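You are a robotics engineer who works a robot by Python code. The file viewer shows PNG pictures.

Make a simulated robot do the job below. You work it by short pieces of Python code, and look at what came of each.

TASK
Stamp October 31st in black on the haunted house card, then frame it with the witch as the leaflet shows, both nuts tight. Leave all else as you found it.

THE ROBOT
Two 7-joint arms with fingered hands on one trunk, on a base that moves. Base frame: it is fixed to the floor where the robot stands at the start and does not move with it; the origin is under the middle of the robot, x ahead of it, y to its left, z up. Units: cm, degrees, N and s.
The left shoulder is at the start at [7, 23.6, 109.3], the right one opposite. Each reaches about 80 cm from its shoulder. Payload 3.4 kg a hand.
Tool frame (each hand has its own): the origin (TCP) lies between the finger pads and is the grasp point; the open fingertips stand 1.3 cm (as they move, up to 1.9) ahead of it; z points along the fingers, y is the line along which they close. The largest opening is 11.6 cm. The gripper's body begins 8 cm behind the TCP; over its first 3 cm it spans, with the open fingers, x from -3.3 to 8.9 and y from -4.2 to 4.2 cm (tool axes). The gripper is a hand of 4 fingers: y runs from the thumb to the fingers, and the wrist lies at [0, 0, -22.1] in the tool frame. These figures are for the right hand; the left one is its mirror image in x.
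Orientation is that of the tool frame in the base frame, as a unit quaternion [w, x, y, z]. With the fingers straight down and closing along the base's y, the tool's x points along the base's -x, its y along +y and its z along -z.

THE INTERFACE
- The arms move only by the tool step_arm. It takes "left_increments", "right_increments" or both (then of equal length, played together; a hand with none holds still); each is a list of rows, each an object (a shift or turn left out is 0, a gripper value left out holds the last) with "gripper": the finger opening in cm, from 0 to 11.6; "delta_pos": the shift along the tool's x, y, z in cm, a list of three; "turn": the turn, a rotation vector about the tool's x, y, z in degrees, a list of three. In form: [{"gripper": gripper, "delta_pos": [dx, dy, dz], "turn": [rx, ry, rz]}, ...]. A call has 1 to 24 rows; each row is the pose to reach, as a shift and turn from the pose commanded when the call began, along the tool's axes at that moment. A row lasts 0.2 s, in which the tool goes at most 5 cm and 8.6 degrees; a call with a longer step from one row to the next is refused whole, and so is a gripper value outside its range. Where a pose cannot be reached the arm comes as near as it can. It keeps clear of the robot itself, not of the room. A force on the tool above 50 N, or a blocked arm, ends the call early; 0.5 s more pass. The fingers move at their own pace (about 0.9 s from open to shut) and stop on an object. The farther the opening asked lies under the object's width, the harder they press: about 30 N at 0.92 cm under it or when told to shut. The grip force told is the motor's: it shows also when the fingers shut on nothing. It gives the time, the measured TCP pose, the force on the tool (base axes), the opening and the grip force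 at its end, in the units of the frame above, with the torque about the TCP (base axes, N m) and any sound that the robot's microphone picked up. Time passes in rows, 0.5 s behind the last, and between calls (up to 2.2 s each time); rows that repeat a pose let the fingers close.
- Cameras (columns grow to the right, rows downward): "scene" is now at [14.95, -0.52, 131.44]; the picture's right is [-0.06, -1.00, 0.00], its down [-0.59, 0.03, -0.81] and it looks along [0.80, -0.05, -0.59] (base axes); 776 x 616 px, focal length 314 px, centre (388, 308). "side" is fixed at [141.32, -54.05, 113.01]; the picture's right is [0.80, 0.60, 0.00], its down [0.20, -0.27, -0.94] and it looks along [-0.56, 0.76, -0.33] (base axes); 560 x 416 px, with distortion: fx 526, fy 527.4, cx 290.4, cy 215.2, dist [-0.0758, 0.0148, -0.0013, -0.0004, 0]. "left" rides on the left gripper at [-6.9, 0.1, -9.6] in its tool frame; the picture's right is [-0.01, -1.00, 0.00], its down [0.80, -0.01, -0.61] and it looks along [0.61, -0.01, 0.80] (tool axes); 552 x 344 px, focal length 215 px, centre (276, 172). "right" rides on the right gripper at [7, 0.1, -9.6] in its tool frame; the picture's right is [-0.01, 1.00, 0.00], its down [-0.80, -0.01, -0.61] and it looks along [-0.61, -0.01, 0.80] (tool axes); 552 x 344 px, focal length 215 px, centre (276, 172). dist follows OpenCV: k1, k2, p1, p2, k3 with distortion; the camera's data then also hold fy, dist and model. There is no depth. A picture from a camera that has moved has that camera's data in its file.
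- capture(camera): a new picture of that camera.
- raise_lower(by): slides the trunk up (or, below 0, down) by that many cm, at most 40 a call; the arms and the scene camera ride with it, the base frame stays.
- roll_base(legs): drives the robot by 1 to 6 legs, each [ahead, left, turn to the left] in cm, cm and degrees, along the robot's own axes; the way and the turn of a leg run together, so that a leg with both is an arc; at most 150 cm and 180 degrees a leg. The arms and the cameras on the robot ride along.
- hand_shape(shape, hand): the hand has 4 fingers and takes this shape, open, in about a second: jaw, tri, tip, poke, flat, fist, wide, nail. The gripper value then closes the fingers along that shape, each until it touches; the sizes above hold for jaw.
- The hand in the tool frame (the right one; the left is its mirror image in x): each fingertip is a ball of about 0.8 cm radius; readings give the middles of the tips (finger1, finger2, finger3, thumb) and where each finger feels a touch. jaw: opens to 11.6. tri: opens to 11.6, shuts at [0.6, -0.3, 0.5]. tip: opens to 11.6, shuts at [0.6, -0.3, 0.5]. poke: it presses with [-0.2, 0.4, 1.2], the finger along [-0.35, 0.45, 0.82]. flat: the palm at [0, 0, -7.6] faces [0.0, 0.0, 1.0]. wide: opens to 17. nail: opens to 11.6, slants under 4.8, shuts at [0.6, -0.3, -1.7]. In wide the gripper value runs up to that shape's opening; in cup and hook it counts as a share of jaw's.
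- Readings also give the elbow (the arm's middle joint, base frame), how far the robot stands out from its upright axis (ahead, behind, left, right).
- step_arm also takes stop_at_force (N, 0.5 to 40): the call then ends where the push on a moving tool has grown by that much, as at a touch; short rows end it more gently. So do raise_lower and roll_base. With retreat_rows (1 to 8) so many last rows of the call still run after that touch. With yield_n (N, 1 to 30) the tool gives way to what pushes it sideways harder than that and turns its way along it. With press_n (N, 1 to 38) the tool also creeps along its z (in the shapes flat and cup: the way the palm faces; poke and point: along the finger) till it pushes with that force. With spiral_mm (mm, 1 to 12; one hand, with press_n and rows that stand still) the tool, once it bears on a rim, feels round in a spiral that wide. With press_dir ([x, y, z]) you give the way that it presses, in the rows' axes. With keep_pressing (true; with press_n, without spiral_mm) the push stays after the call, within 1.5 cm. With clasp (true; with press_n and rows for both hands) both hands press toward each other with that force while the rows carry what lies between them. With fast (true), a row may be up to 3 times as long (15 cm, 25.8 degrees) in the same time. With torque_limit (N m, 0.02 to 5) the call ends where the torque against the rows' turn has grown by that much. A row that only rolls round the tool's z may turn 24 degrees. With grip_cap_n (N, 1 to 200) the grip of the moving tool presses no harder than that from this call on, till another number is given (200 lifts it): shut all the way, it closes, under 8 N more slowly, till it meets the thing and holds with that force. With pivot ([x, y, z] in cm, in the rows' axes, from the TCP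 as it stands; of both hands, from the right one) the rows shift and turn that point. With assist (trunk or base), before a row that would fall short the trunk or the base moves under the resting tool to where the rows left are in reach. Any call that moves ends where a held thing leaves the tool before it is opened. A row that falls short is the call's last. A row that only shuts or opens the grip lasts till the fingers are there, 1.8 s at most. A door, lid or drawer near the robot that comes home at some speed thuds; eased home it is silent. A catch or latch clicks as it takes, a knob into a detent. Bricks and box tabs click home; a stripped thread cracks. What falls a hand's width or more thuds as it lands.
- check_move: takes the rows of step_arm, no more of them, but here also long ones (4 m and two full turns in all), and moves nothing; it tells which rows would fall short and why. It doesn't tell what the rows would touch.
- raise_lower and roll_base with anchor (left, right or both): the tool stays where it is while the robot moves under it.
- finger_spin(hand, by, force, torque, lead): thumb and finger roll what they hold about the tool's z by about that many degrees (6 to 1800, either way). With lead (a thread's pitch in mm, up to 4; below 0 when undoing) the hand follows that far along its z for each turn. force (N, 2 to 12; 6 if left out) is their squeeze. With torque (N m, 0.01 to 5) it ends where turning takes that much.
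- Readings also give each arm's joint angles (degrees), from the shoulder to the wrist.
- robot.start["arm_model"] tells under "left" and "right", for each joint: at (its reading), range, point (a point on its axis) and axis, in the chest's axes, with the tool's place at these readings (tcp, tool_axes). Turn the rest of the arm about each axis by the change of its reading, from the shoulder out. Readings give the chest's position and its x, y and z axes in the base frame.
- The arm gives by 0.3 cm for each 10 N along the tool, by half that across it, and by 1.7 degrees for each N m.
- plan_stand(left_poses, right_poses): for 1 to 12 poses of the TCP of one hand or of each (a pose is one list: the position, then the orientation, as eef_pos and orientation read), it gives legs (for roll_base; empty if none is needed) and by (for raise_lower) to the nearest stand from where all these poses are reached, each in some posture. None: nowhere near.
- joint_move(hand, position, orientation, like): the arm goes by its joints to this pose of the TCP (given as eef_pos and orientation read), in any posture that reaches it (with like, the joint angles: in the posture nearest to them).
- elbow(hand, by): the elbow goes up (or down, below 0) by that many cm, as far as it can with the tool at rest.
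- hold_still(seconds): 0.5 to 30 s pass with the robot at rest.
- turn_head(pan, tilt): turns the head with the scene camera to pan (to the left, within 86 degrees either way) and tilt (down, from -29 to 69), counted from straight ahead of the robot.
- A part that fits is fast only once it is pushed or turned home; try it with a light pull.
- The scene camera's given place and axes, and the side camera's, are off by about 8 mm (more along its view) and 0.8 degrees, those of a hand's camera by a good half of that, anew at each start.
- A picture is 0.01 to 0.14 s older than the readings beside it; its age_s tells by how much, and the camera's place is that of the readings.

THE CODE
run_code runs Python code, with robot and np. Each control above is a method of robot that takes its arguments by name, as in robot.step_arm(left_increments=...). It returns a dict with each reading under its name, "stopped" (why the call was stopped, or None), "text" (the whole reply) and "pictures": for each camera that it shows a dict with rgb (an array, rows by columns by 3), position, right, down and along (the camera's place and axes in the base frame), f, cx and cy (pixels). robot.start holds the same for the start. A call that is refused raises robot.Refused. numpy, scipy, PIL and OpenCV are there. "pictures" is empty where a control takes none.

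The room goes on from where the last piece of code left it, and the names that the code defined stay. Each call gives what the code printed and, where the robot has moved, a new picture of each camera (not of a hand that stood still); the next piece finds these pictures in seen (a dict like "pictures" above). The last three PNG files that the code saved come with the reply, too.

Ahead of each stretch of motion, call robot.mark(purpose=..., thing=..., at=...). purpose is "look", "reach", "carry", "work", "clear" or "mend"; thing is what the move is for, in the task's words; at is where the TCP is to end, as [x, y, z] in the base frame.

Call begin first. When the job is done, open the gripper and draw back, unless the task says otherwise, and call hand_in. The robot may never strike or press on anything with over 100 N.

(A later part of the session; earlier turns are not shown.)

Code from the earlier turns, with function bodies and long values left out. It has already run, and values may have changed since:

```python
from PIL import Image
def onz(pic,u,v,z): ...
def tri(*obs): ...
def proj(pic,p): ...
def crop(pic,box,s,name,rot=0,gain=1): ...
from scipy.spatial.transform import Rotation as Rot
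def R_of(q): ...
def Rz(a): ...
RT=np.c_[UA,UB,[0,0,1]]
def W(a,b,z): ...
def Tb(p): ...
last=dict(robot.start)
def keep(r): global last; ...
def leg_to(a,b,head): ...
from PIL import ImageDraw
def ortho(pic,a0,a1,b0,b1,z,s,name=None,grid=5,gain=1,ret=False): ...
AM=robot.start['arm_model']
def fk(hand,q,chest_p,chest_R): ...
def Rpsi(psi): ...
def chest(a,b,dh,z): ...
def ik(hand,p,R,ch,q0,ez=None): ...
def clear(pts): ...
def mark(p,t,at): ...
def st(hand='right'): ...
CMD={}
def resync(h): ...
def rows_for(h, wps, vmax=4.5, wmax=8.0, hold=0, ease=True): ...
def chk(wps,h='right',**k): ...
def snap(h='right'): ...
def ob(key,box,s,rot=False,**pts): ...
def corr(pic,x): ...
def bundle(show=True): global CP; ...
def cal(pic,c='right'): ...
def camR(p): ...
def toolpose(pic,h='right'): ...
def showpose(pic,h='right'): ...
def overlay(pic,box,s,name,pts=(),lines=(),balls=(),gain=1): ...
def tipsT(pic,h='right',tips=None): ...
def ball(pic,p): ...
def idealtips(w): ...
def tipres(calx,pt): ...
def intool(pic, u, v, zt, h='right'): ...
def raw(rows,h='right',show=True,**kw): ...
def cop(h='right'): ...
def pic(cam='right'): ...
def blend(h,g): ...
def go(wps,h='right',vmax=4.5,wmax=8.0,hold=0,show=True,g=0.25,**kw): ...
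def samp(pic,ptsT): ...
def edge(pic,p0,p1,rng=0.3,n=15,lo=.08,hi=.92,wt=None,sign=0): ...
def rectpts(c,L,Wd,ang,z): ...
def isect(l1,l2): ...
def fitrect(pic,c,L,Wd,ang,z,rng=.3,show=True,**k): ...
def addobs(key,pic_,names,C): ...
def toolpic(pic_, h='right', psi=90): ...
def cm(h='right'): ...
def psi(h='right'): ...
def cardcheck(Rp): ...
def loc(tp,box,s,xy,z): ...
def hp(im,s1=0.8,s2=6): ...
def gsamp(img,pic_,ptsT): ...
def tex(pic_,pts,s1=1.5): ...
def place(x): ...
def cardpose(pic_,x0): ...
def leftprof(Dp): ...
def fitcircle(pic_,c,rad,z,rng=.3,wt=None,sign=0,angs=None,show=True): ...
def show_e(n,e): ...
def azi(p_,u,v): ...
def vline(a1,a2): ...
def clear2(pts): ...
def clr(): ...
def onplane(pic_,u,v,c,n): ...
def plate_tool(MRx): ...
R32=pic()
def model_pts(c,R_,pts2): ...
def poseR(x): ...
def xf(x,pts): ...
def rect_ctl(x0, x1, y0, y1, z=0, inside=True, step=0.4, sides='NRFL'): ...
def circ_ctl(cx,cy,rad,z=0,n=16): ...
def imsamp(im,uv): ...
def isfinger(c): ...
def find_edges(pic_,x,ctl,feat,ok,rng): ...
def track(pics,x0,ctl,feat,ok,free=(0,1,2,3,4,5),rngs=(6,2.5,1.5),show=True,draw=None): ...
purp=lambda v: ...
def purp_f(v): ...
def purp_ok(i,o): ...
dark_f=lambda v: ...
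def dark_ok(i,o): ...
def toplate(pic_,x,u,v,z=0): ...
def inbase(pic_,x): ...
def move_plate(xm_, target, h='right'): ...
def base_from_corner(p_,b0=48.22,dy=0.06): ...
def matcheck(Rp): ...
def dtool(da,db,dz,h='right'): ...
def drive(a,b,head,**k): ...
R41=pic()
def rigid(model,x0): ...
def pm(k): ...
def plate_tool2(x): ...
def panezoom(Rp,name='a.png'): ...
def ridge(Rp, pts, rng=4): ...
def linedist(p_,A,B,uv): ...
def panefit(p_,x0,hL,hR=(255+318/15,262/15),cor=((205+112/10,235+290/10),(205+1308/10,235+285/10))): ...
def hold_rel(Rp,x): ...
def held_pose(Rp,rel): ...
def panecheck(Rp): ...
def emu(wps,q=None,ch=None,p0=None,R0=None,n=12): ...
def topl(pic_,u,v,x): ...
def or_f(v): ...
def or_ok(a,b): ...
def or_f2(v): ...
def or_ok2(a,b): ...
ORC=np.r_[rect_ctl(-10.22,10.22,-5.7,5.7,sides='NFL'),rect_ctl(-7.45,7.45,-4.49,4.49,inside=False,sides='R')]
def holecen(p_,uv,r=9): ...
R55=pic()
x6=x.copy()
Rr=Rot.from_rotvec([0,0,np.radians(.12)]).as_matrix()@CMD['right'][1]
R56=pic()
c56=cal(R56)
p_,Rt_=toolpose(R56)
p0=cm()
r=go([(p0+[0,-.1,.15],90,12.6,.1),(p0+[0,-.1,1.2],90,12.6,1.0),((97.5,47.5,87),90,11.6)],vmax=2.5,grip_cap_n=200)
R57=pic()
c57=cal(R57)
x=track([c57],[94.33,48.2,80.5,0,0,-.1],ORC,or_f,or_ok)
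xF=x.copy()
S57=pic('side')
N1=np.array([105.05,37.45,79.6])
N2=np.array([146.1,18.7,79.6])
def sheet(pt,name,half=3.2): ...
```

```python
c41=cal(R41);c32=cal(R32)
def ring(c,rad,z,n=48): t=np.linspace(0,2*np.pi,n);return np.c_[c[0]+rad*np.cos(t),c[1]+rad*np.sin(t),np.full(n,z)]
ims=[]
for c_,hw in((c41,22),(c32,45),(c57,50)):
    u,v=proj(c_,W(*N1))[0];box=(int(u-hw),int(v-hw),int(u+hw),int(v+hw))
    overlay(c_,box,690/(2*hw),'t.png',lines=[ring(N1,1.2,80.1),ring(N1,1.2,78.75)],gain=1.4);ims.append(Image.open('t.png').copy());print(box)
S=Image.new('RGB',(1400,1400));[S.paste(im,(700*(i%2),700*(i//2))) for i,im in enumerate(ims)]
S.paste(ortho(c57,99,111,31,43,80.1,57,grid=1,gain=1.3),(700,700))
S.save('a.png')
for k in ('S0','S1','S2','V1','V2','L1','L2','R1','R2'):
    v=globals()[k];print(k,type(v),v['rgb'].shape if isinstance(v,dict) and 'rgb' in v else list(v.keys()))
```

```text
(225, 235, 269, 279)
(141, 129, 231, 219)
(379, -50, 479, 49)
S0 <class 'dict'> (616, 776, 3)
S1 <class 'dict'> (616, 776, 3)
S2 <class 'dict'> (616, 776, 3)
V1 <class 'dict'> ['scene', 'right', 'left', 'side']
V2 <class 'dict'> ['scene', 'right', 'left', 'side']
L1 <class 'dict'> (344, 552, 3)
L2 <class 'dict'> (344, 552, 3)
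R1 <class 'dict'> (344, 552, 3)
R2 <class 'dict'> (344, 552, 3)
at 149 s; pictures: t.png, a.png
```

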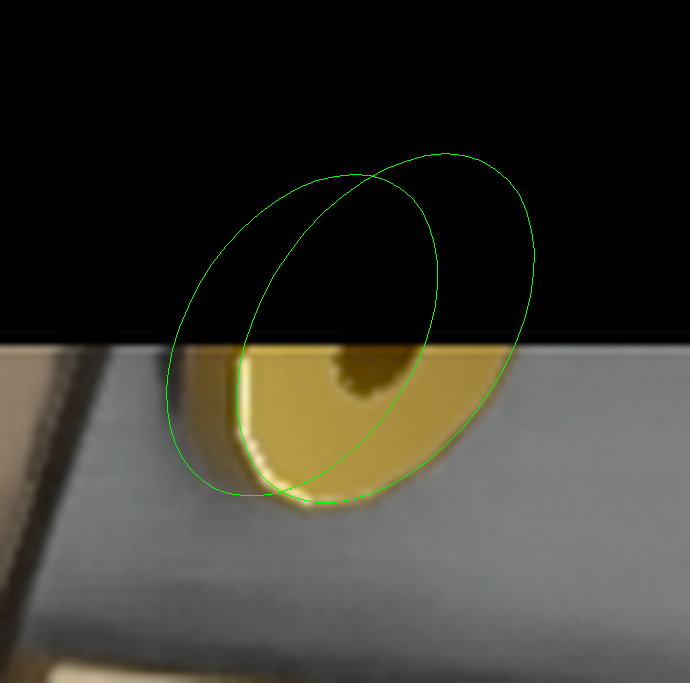

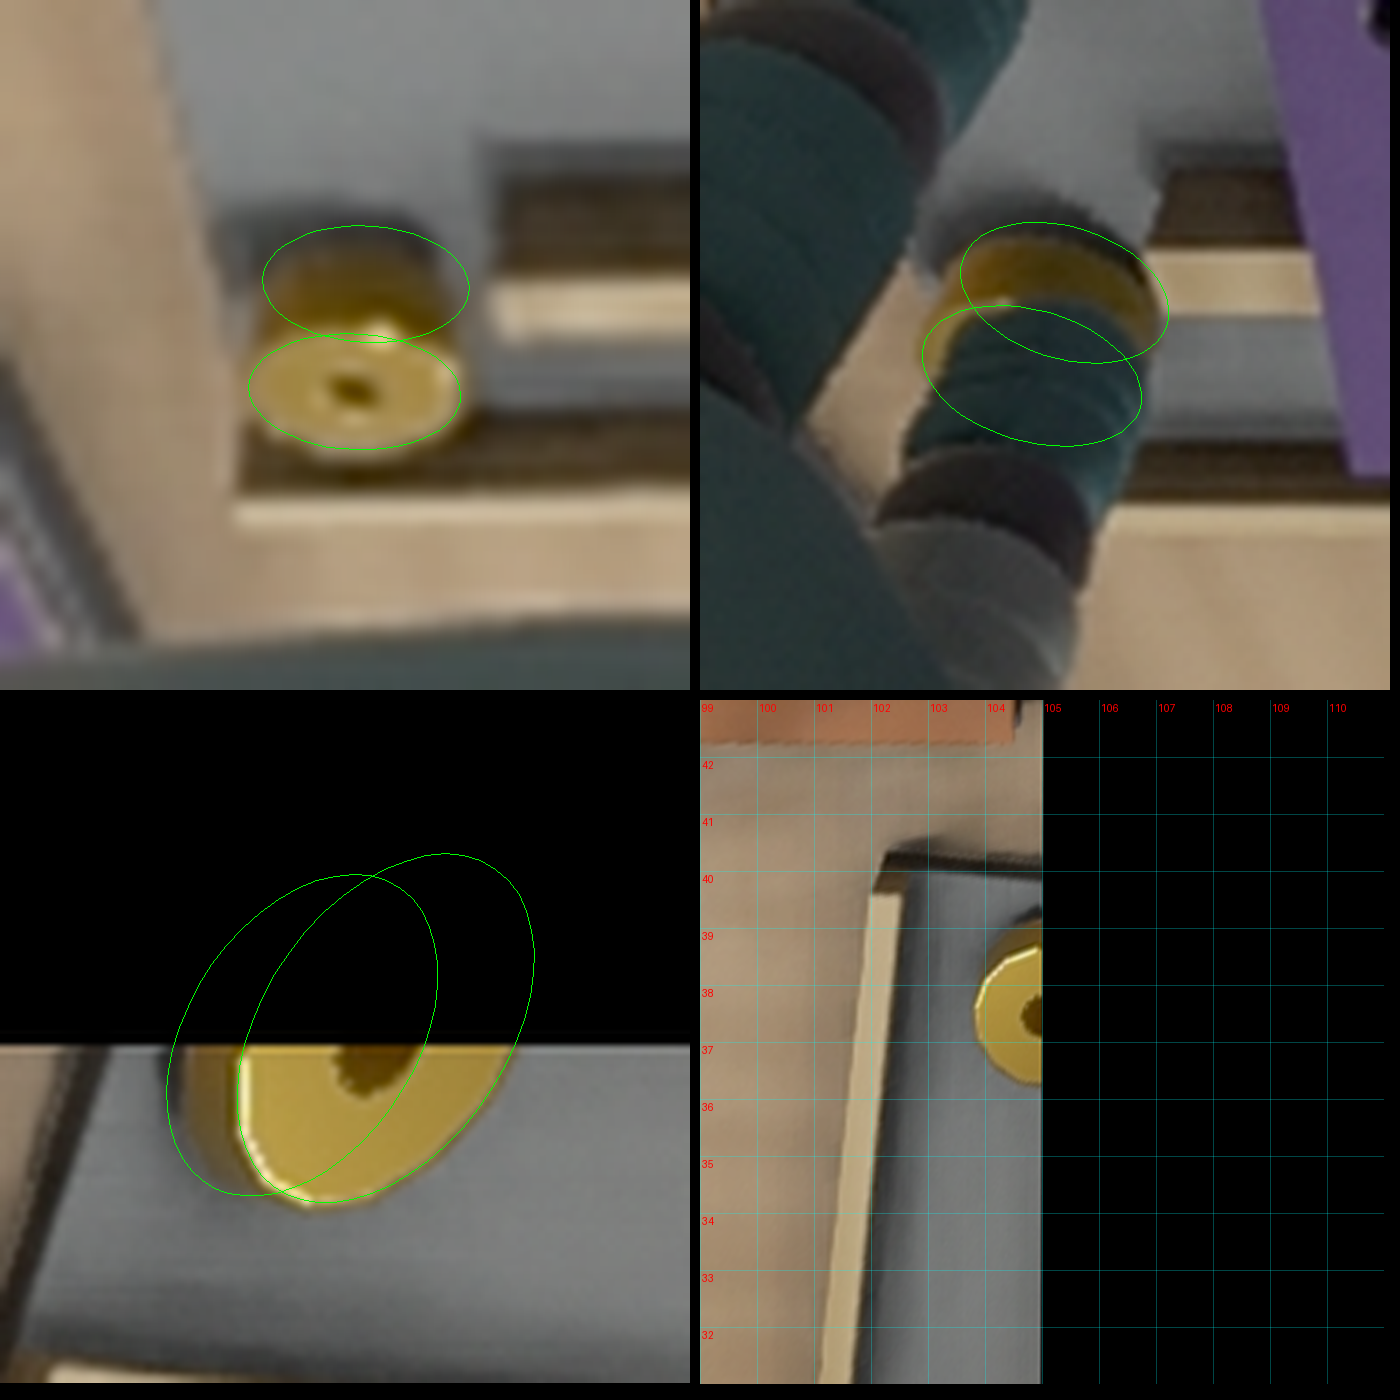

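```python
def xdir(ps): a=np.radians(ps-90);return np.array([np.cos(a),np.sin(a),0])
print(RT.T@Rpsi(258), AM['right']['range'])
tN1=np.array([105.05,37.45,83.5])-1.9*xdir(258)
q=emu([((101,43.5,86.5),150),((104.5,40,85.5),210),(tN1,258),(tN1+[0,0,-3],258),(np.array([103.26,48.15,84])-1.9*xdir(258),258)])
```

```text
[[-0.98  0.21  0.  ]
 [ 0.21  0.98  0.  ]
 [ 0.    0.   -1.  ]] [[-66.0, 170.0], [-23.0, 147.0], [-147.0, 147.0], [2.0, 144.0], [-164.0, 164.0], [-115.0, 115.0], [-172.0, 172.0]]
  -> [101.   43.5  86.5] err 0.0 elbow [111.87  24.04 129.43] min shelf 25.7 leaflet 24 [  48.   72.  -92.   88. -104.   48.  -24.]
  -> [104.5  40.   85.5] err 0.0 elbow [113.36  22.2  130.74] min shelf 23.8 leaflet 23 [  47.   77.  -96.   90. -104.   42.  -85.]
  -> [106.91  37.05  83.5 ] err 0.0 elbow [113.8   21.38 130.86] min shelf 23.1 leaflet 22 [  44.   79. -100.   89. -103.   35. -135.]
  -> [106.91  37.05  80.5 ] err 0.0 elbow [112.6   22.45 128.78] min shelf 23.2 leaflet 21 [  42.   73. -101.   82. -101.   32. -136.]
  -> [105.12  47.75  84.  ] err 0.0 elbow [109.33  26.33 127.41] min shelf 24.6 leaflet 26 [  50.   63.  -95.   66.  -91.   46. -149.]
at 149 s; pictures: none, as the robot has not moved
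```

```python
mark('reach','brass nut 1',tN1+[0,0,-3])
r=keep(robot.hand_shape(shape='tip',hand='right'));print(last['right_fingertips'],last['right_width'])
CMD['right'][2]=11.6
r=go([((101,43.5,86.5),150,9.0),((104.5,40,85.5),210,6.0),(tN1,258,4.0)],wmax=8.3)
print(last['right_fingertips'])
R58=pic();c58=cal(R58);showpose(R58)
overlay(c58,(0,0,552,344),2.5,'a.png',lines=[ring(N1,1.2,80.1),ring(N1,1.2,79.0)],gain=1.4)
```

```text
[[1.99, 6.62, 0.49], [-1.9, 6.54, 0.53], [-1.92, -6.6, 0.58], [1.9, -6.61, 0.51]] 11.6
right t 154.7 tcp [106.99  36.89  83.17] psi,tilts [-102.28   -0.15   -0.05] w 3.91 grip 0.1 F [-0.4   0.72  0.5 ] T [-0.01  0.   -0.02] 
   elbow [113.81  21.28 130.71] q [  45.7   78.8 -102.5   89.6 -103.2   34.5 -134.4] chest [ 68.45  -2.86 136.99] stopped None
[[1.92, 2.79, 0.57], [-1.92, 2.83, 0.51], [-1.88, -2.86, 0.43], [1.86, -2.79, 0.56]]
pic pose [107.1   36.9   83.25] [-102.12   -0.16    0.05]
at 155 s; pictures: scene, right, side, a.png
```

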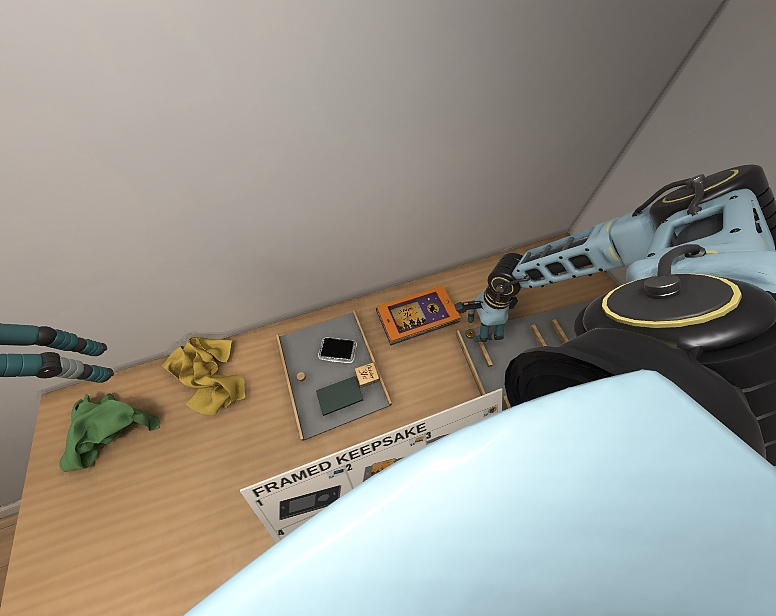

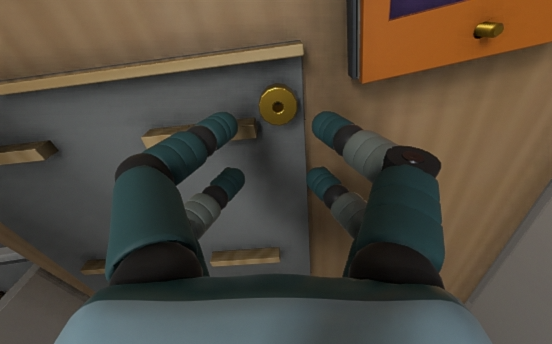

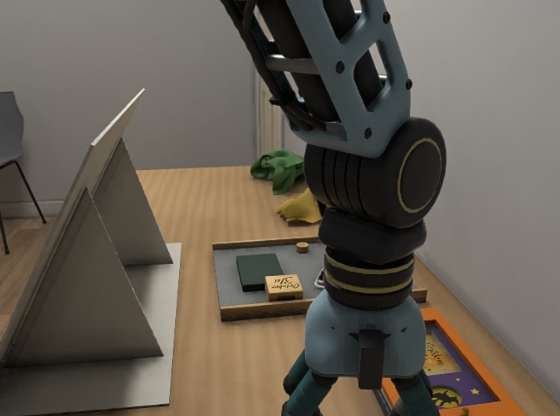

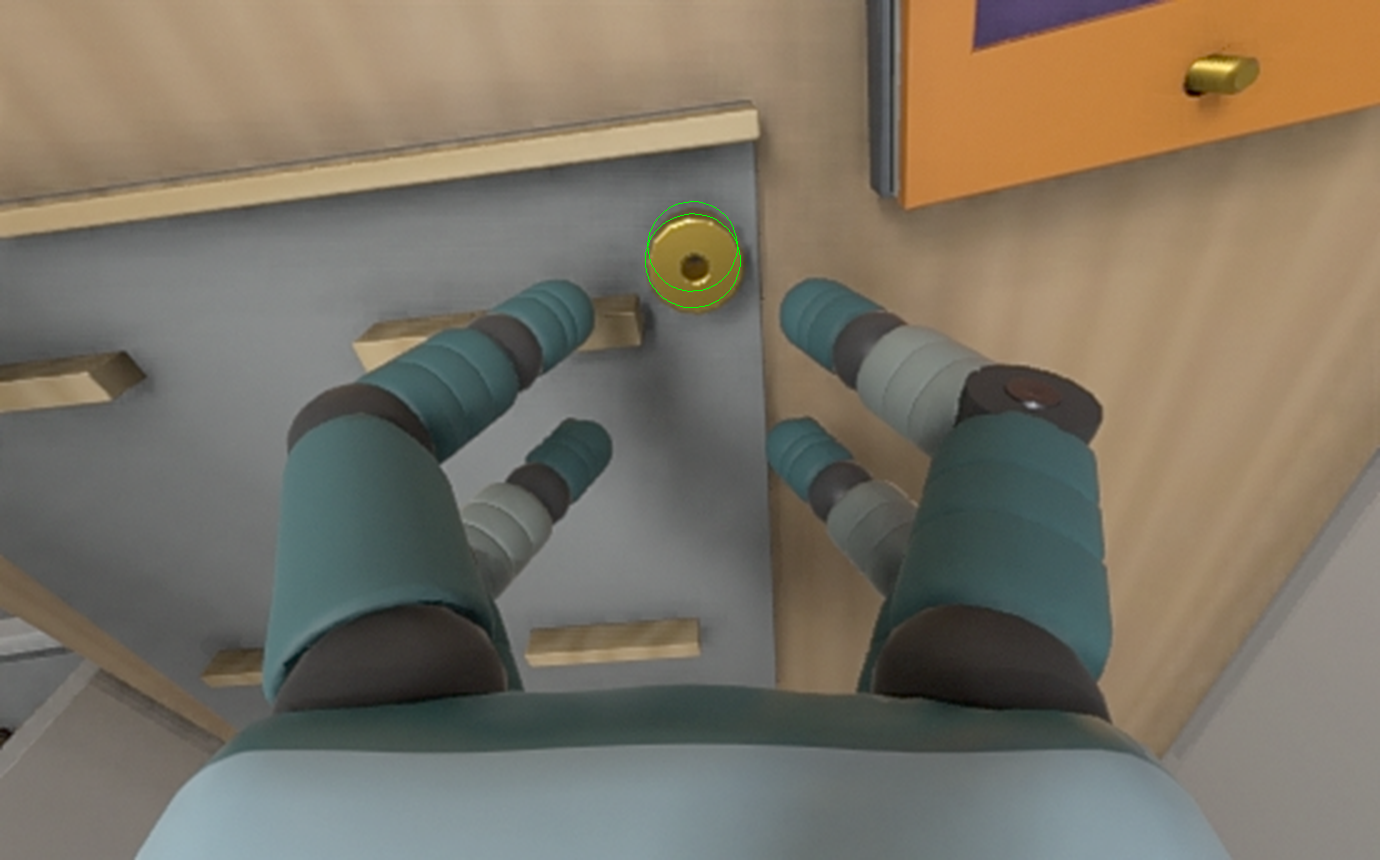

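```python
xn=fitcircle(c58,(105.1,37.45),1.2,80.1,rng=.25)
xh=fitcircle(c58,xn[:2],.37,80.1,rng=.15)
im=ortho(c58,100,112,31,43,80.1,90,grid=1,gain=1.3);d=ImageDraw.Draw(im)
def dc(c,rad,col): d.ellipse([(c[0]-rad-100)*90,(43-c[1]-rad)*90,(c[0]+rad-100)*90,(43-c[1]+rad)*90],outline=col)
ps=258;xd=xdir(ps);yd=np.array([np.cos(np.radians(ps)),np.sin(np.radians(ps)),0])
for sx in(0,-3.8):
    for sy in(-2.45,2.45): dc(np.r_[xn[:2],0]+sx*xd+sy*yd,.8,(255,0,0))
dc(xn,xn[2],(0,255,0));im.save('a.png')
crop(R58,(450,0,530,60),14,'b.png',gain=1.2)
crop(R58,(245,75,315,135),14,'c.png',gain=1.3)
xF58=track([c58],xF,np.r_[rect_ctl(-10.22,10.22,-5.7,5.7,sides='NR'),rect_ctl(-7.45,7.45,-4.49,4.49,inside=False,sides='RN')],or_f,or_ok,free=(0,1,2,5))
```

```text
circle [105.173, 37.475, 1.187] inl 51 / 60
circle [105.172, 37.474, 0.366] inl 56 / 60
pose [94.5  48.07 80.67 -0.01  0.04 -0.12] n 38 inl 37 mad 0.01
at 155 s; pictures: a.png, b.png, c.png
```

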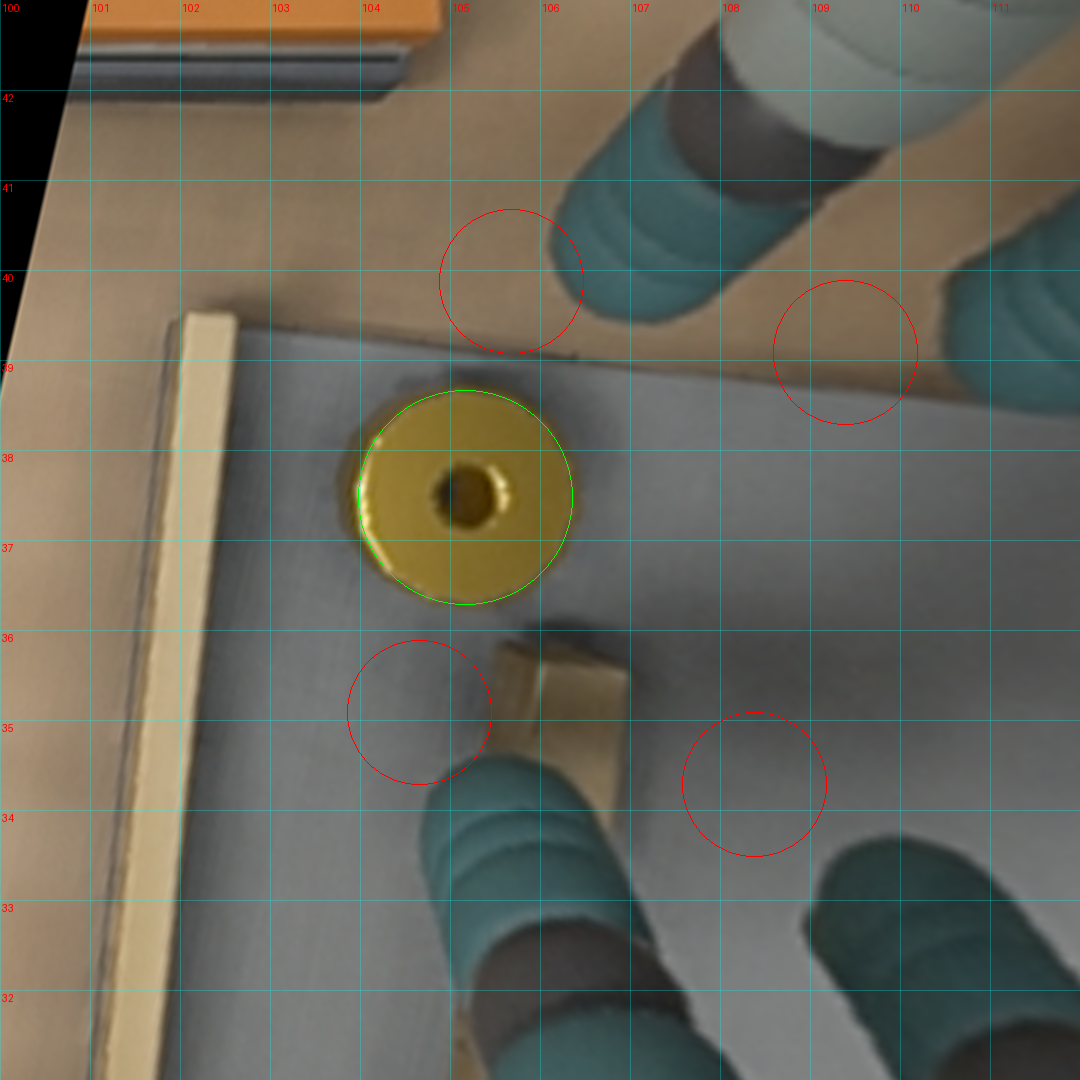

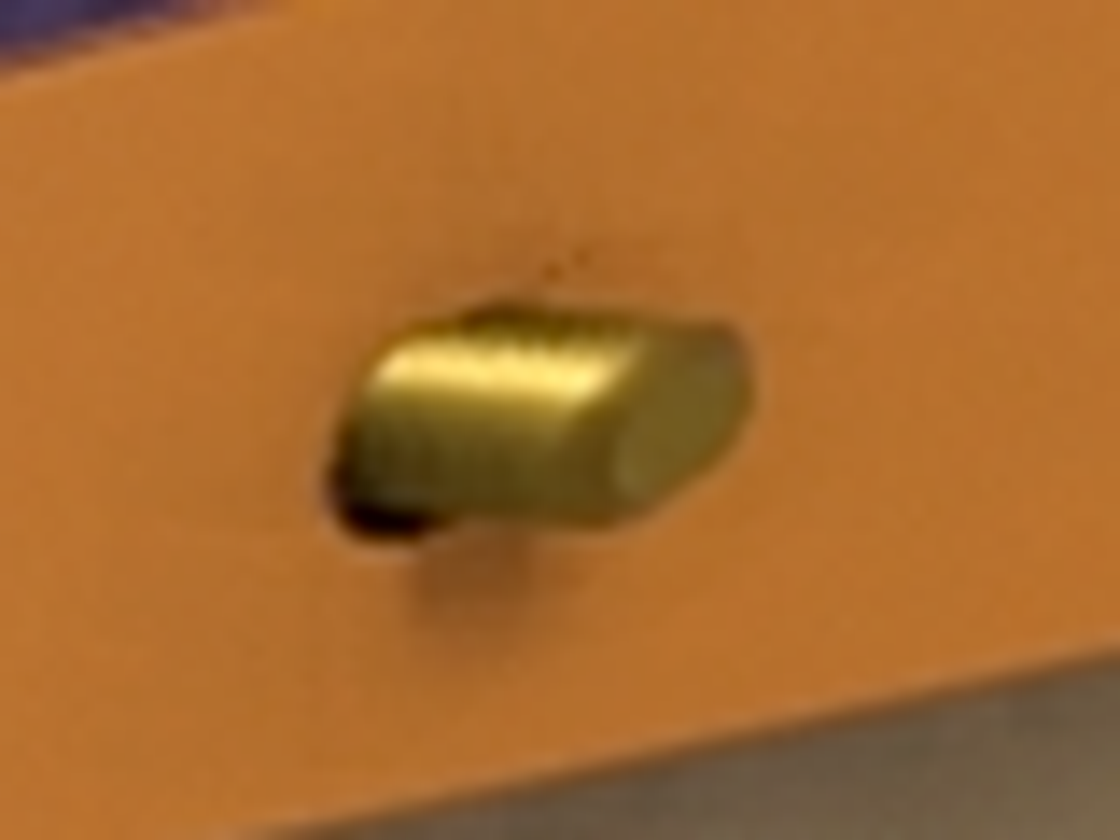

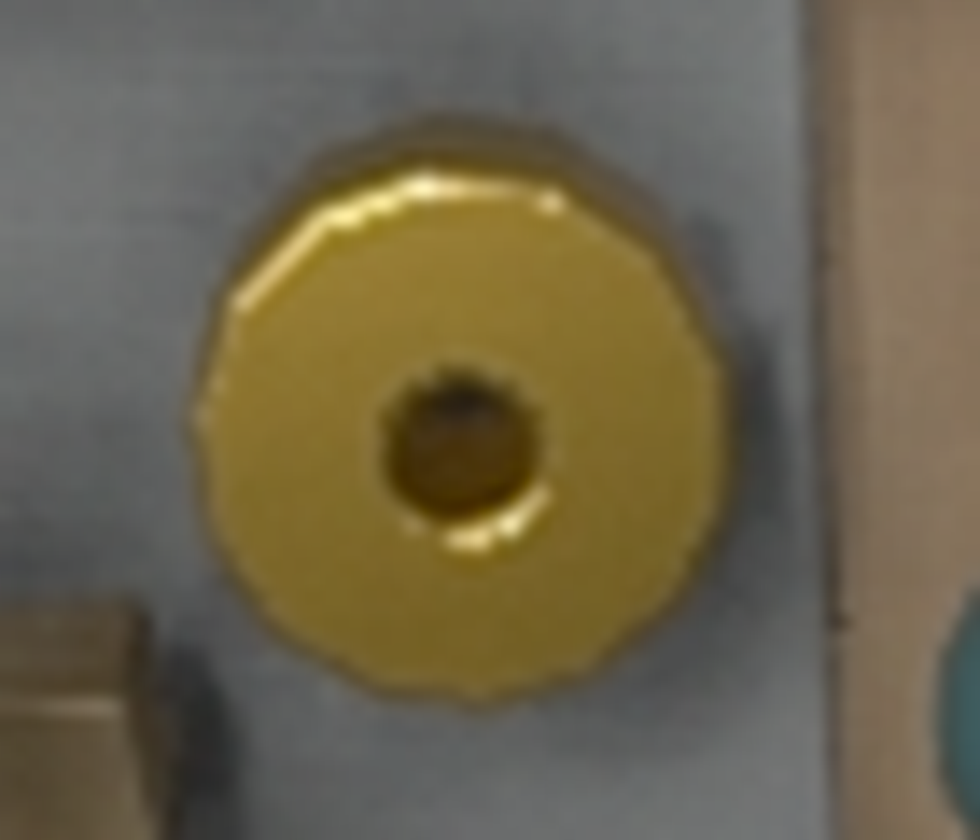

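```python
u58=proj(c58,W(xn[0],xn[1],80.1))[0]
p,e=tri((c58,*u58),(c41,225+352/690*44,235+392/690*44));print(Tb(p),e)
for z in(79.7,79.9,80.1,80.3):
    a=fitcircle(c58,Tb(onz(c58,*u58,z))[:2],1.2,z,rng=.2,show=False);b=fitcircle(c57,(105.05,37.45+(z-80.1)*.6),1.2,z,rng=.3,angs=np.arange(100,262,4),show=False);print(z,a,b)
# bolt
print('bolt tip', Tb(onz(c58,450+682/14,425/14,81.7)), 'foot',Tb(onz(c58,450+420/14,440/14,80.67)), xf(xF58,[8.92,0,0]))
# floor: tray's far edge seen from both sides
print([Tb(onz(c58,302,80,z)).round(2) for z in (78.6,78.8,79.0)],[Tb(onz(c57,379+112/6.9,-50+345/6.9,z)).round(2) for z in (78.6,78.8,79.0)])
```

```text
[105.15  37.47  80.15] [0.01, 0.01]
79.7 [105.32  37.44   1.22] [105.02  37.23   1.2 ]
79.9 [105.25  37.46   1.2 ] [105.01  37.34   1.18]
80.1 [105.18  37.47   1.19] [105.01  37.46   1.17]
80.3 [105.1   37.49   1.17] [105.    37.57   1.16]
bolt tip [103.32  48.22  81.7 ] foot [103.43  48.19  80.67] [103.42  48.05  80.66]
[array([104.3 ,  39.29,  78.6 ]), array([104.25,  39.28,  78.8 ]), array([104.19,  39.27,  79.  ])] [array([105.05,  39.18,  78.6 ]), array([105.04,  39.26,  78.8 ]), array([105.04,  39.35,  79.  ])]
at 155 s; pictures: none, as the robot has not moved
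```

```python
nutc=np.array([xn[0],xn[1],0.])
p_,Rt_=toolpose(R58)
tg=nutc-1.9*xdir(257)+[0,0,80.27]
r=go([(tg+[0,0,1.5],257,3.4,.6),(tg,257,3.4,.45)],stop_at_force=2.5)
print(last['right_fingertips'],r.get('right_touch'))
def nutrel(Rp,z0=.2,show=True,rad=1.19):
    # the nut's top face in the tool frame, from the bore and the rim
    tp=toolpic(Rp);best=None
    out=[]
    a=fitcircle(tp,(1.9,0),.37,-z0,rng=.3,show=show);b=fitcircle(tp,a[:2],rad,-z0,rng=.2,angs=np.r_[125:236:4],show=show)
    return a,b
R59=pic();showpose(R59);a,b=nutrel(R59,Tb(toolpose(R59)[0])[2]-80.1)
tp=toolpic(R59)
overlay(tp,(196,70,356,200),8,'a.png',lines=[ring((1.9,0),1.2,-.17)],balls=[np.array([t[0],-t[1],-t[2]]) for t in last['right_fingertips']],gain=1.3)
```

```text
right t 157.1 tcp [107.11  36.97  80.17] psi,tilts [-102.79   -0.26    0.01] w 3.49 grip 0.1 F [-1.17 -0.95 -0.9 ] T [-0.02  0.01  0.  ] 
   elbow [112.32  22.34 128.8 ] q [  42.8   73.2 -102.9   82.2 -100.6   31.  -136.1] chest [ 68.45  -2.86 136.99] stopped stopped in row 7 (right hand): the force on the tool changed by as much as was asked; the commanded pose now lies on the row's line, as far along as the tool got
  extra {'stopped in row 7 (right hand)': "the force on the tool changed by as much as was asked; the commanded pose now lies on the row's line, as far along as the tool got"}
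[[1.95, 2.43, 0.53], [-1.97, 2.46, 0.5], [-1.9, -2.51, 0.6], [1.93, -2.61, 0.47]] None
pic pose [107.04  37.03  80.22] [-102.61   -0.29   -0.05]
circle [2.076, -0.05, 0.364] inl 56 / 60
circle [1.831, -0.034, 1.029] inl 22 / 28
at 157 s; pictures: scene, right, side, a.png
```

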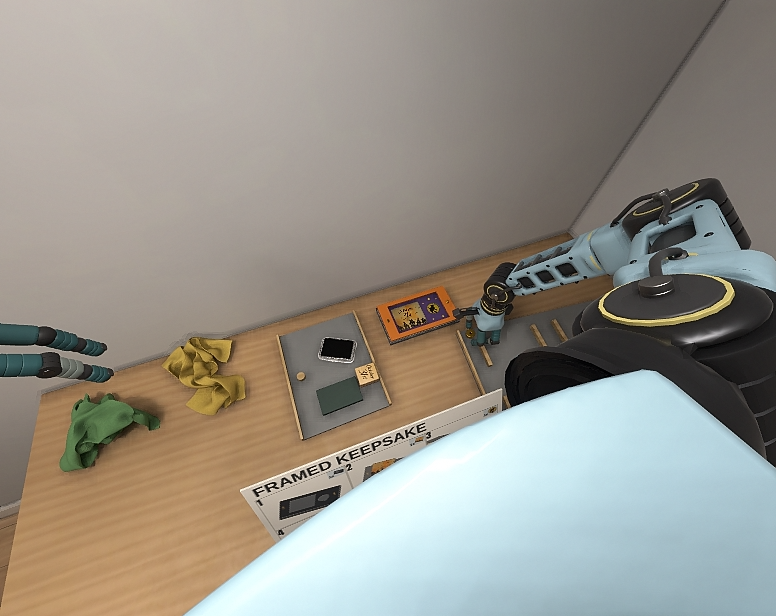

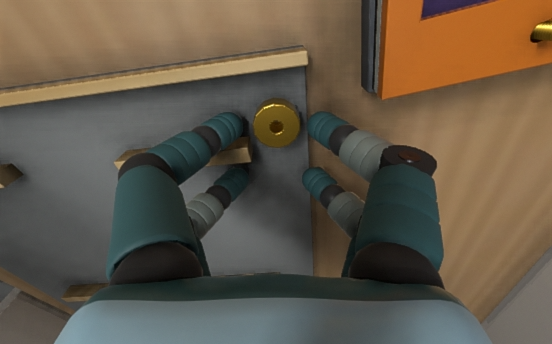

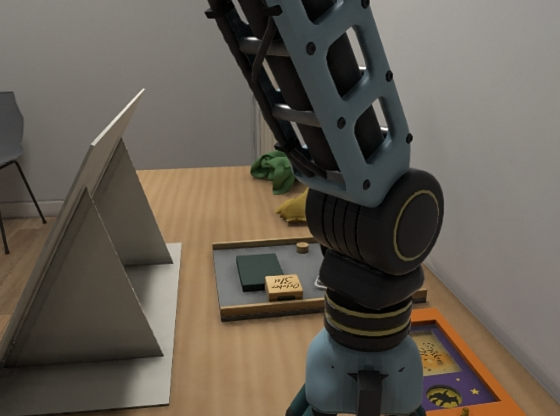

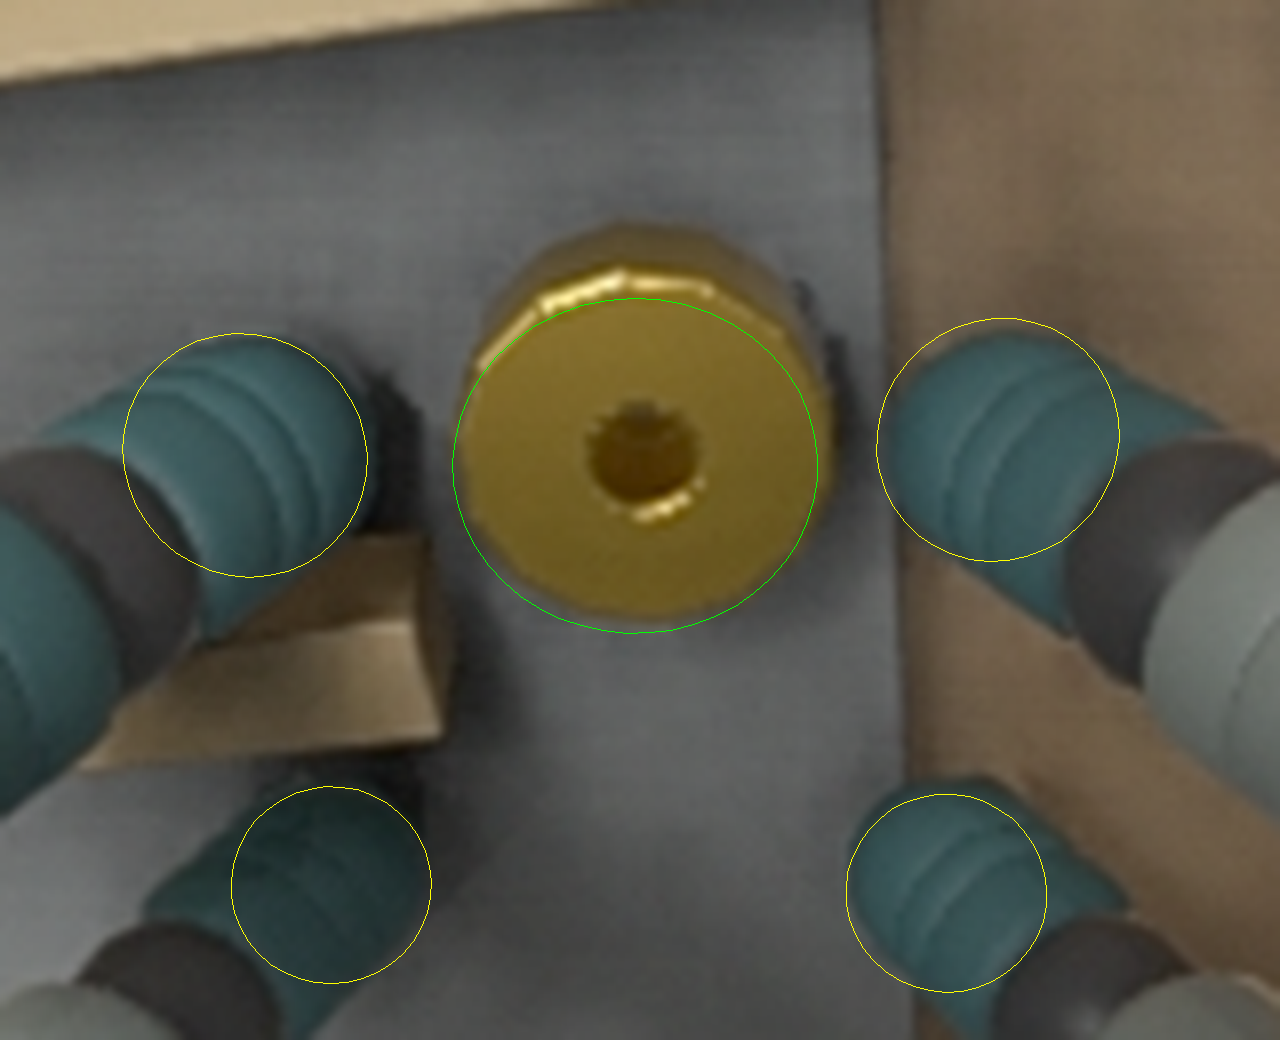

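```python
CMD['right'][2]=3.4
t0=Tb(toolpose(R59)[0])+.12*xdir(257)+[0,0,.12]
print(cm(),t0)
r=go([(t0,257,2.9,.2),(t0+[0,0,1e-3],257,1.5,1e-3)],hold=2,grip_cap_n=10)
print(last['right_fingertips'],r.get('right_touch'))
R60=pic();showpose(R60);a,b=nutrel(R60,Tb(toolpose(R60)[0])[2]-80.1)
tp=toolpic(R60)
overlay(tp,(196,70,356,200),8,'a.png',lines=[ring((1.9,0),1.2,-.17)],balls=[np.array([t[0],-t[1],-t[2]]) for t in last['right_fingertips']],gain=1.3)
```

```text
[107.11  36.97  80.17] [106.92  37.05  80.34]
right t 158.8 tcp [106.8   37.11  80.2 ] psi,tilts [-102.79   -0.26    0.01] w 1.85 grip 9.6 F [-0.48  0.51  0.3 ] T [ 0.01 -0.04  0.01] 
   elbow [112.32  22.34 128.8 ] q [  43.    73.1 -102.8   82.4 -101.1   31.4 -135.5] chest [ 68.45  -2.86 136.99] stopped None
  extra {'right_mean force': [0.21, 0.11, 0.18], 'right_touch': [[1.84, 1.15, 0.43], None, None, [2.02, -1.15, 0.41]]}
[[1.93, 1.66, 0.39], [-1.84, 0.58, 0.0], [-1.9, -0.57, 0.06], [1.85, -1.82, 0.37]] [[1.84, 1.15, 0.43], None, None, [2.02, -1.15, 0.41]]
pic pose [106.8   37.17  80.34] [-102.5    -0.33    0.05]
circle [1.838, 0.062, 0.365] inl 52 / 60
circle [1.767, 0.098, 1.185] inl 27 / 28
at 159 s; pictures: scene, right, side, a.png
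```

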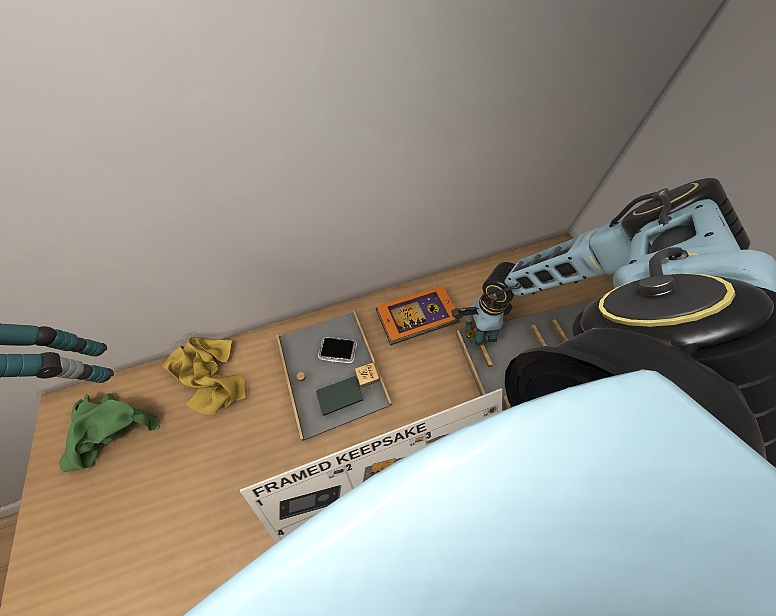

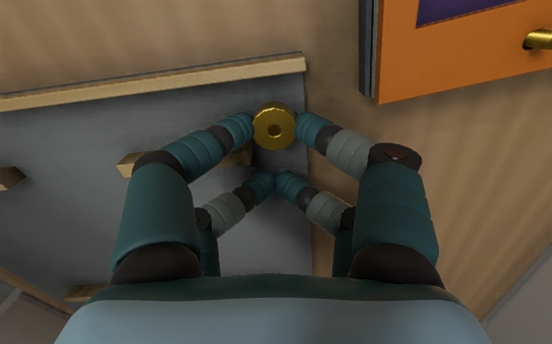

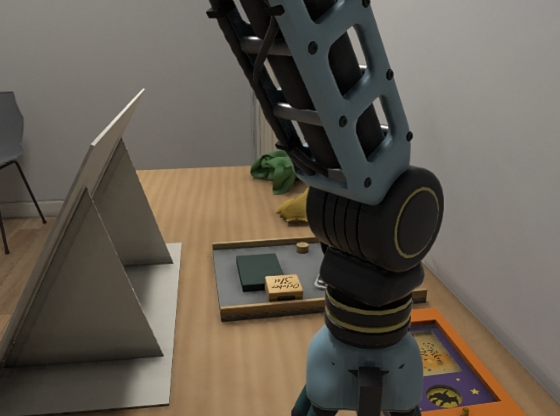

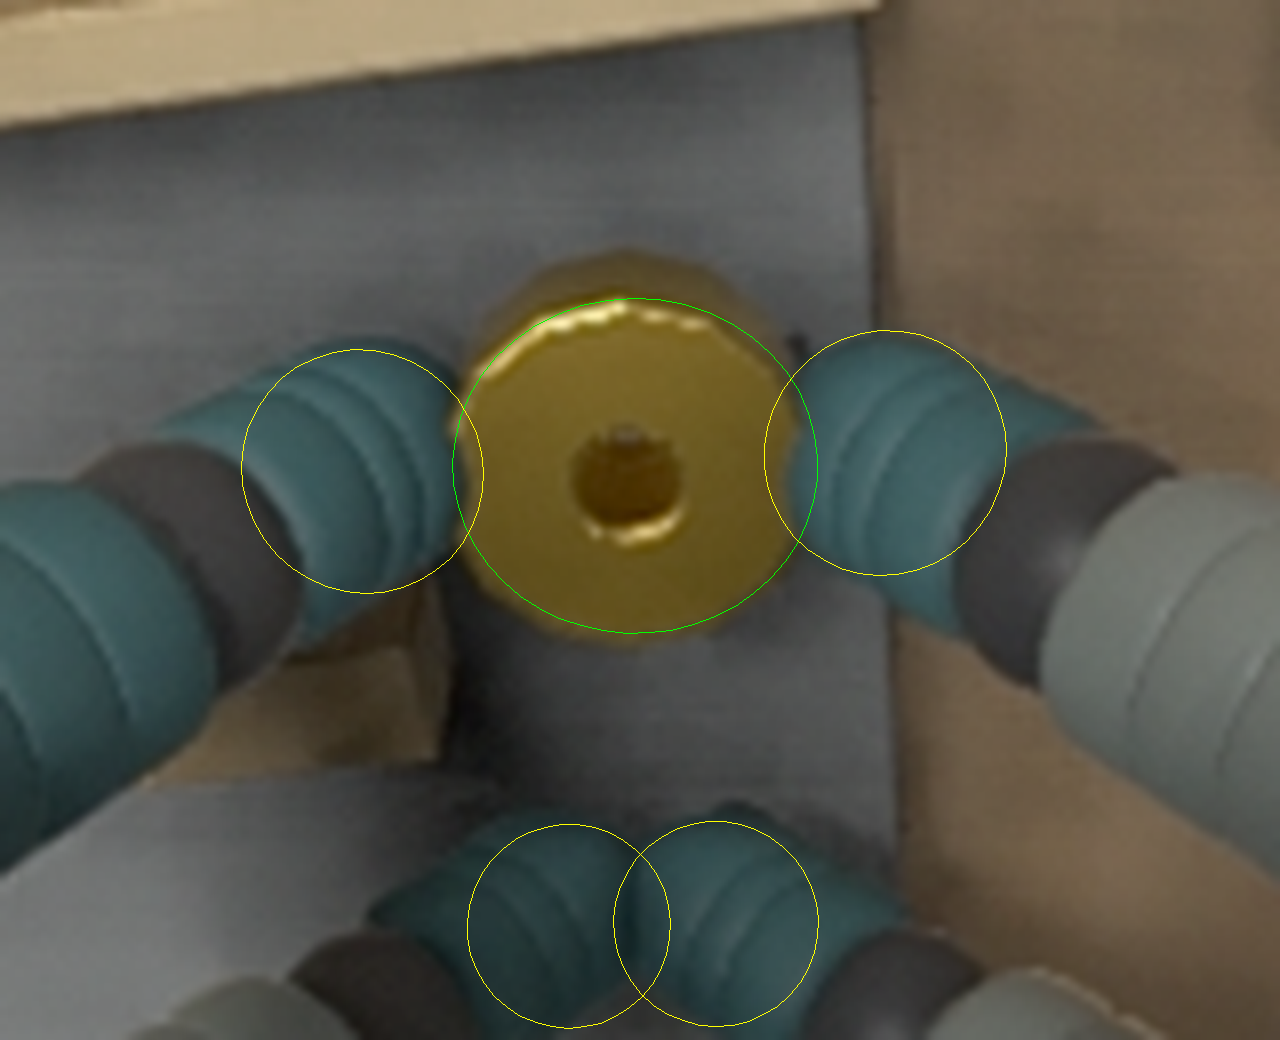

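```python
BR=np.array([103.33,48.2,81.7])
def ydir(ps): a=np.radians(ps);return np.array([np.cos(a),np.sin(a),0])
ps=255
tB=BR-1.82*xdir(ps)-.07*ydir(ps)+[0,0,2.6]
mark('carry','brass nut 1',tB-[0,0,1.4])
p0=cm()
r=go([(p0+[0,0,.8],257,1.5,.8),(p0+[0,.3,3.3],257,1.5,1.6),(p0+[-.5,3,4.6],256.5,1.5,2.5),(tB+[0,-1,.3],ps,1.5,3),(tB,ps,1.5,1.2)])
print(last['right_fingertips'],r.get('right_touch'))
R61=pic();c61=cal(R61);showpose(R61);a,b=nutrel(R61,.22)
ORR=np.r_[rect_ctl(-10.22,10.22,-5.7,5.7,sides='NRF'),rect_ctl(-7.45,7.45,-4.49,4.49,inside=False,sides='RNF')]
x=track([c61],xF,ORR,or_f,or_ok,free=(0,1,2,5),draw='b.png')
tp=toolpic(R61)
overlay(tp,(196,50,356,180),8,'a.png',lines=[ring((1.9,0),1.2,-.17)],gain=1.3)
```

```text
right t 160.9 tcp [104.94  47.69  84.14] psi,tilts [-104.9    -0.1     0.06] w 1.93 grip 9.9 F [ 0.35 -0.22 -0.8 ] T [ 0.03 -0.03 -0.01] 
   elbow [109.4   25.87 127.34] q [  50.3   64.4  -94.6   68.4  -91.9   46.2 -145.1] chest [ 68.44  -2.82 136.99] stopped None
  extra {'right_touch': [[1.87, 1.15, 0.36], None, None, [1.9, -1.19, 0.49]]}
[[1.93, 1.66, 0.39], [-1.84, 0.58, 0.0], [-1.9, -0.57, 0.06], [1.85, -1.82, 0.37]] [[1.87, 1.15, 0.36], None, None, [1.9, -1.19, 0.49]]
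pic pose [104.97  47.82  84.3 ] [-104.63   -0.07    0.13]
circle [1.821, 0.055, 0.347] inl 51 / 60
circle [1.849, 0.039, 1.265] inl 28 / 28
pose [94.33 48.3  80.81 -0.01  0.04 -0.1 ] n 77 inl 63 mad 0.16
at 161 s; pictures: scene, right, side, b.png, a.png
```

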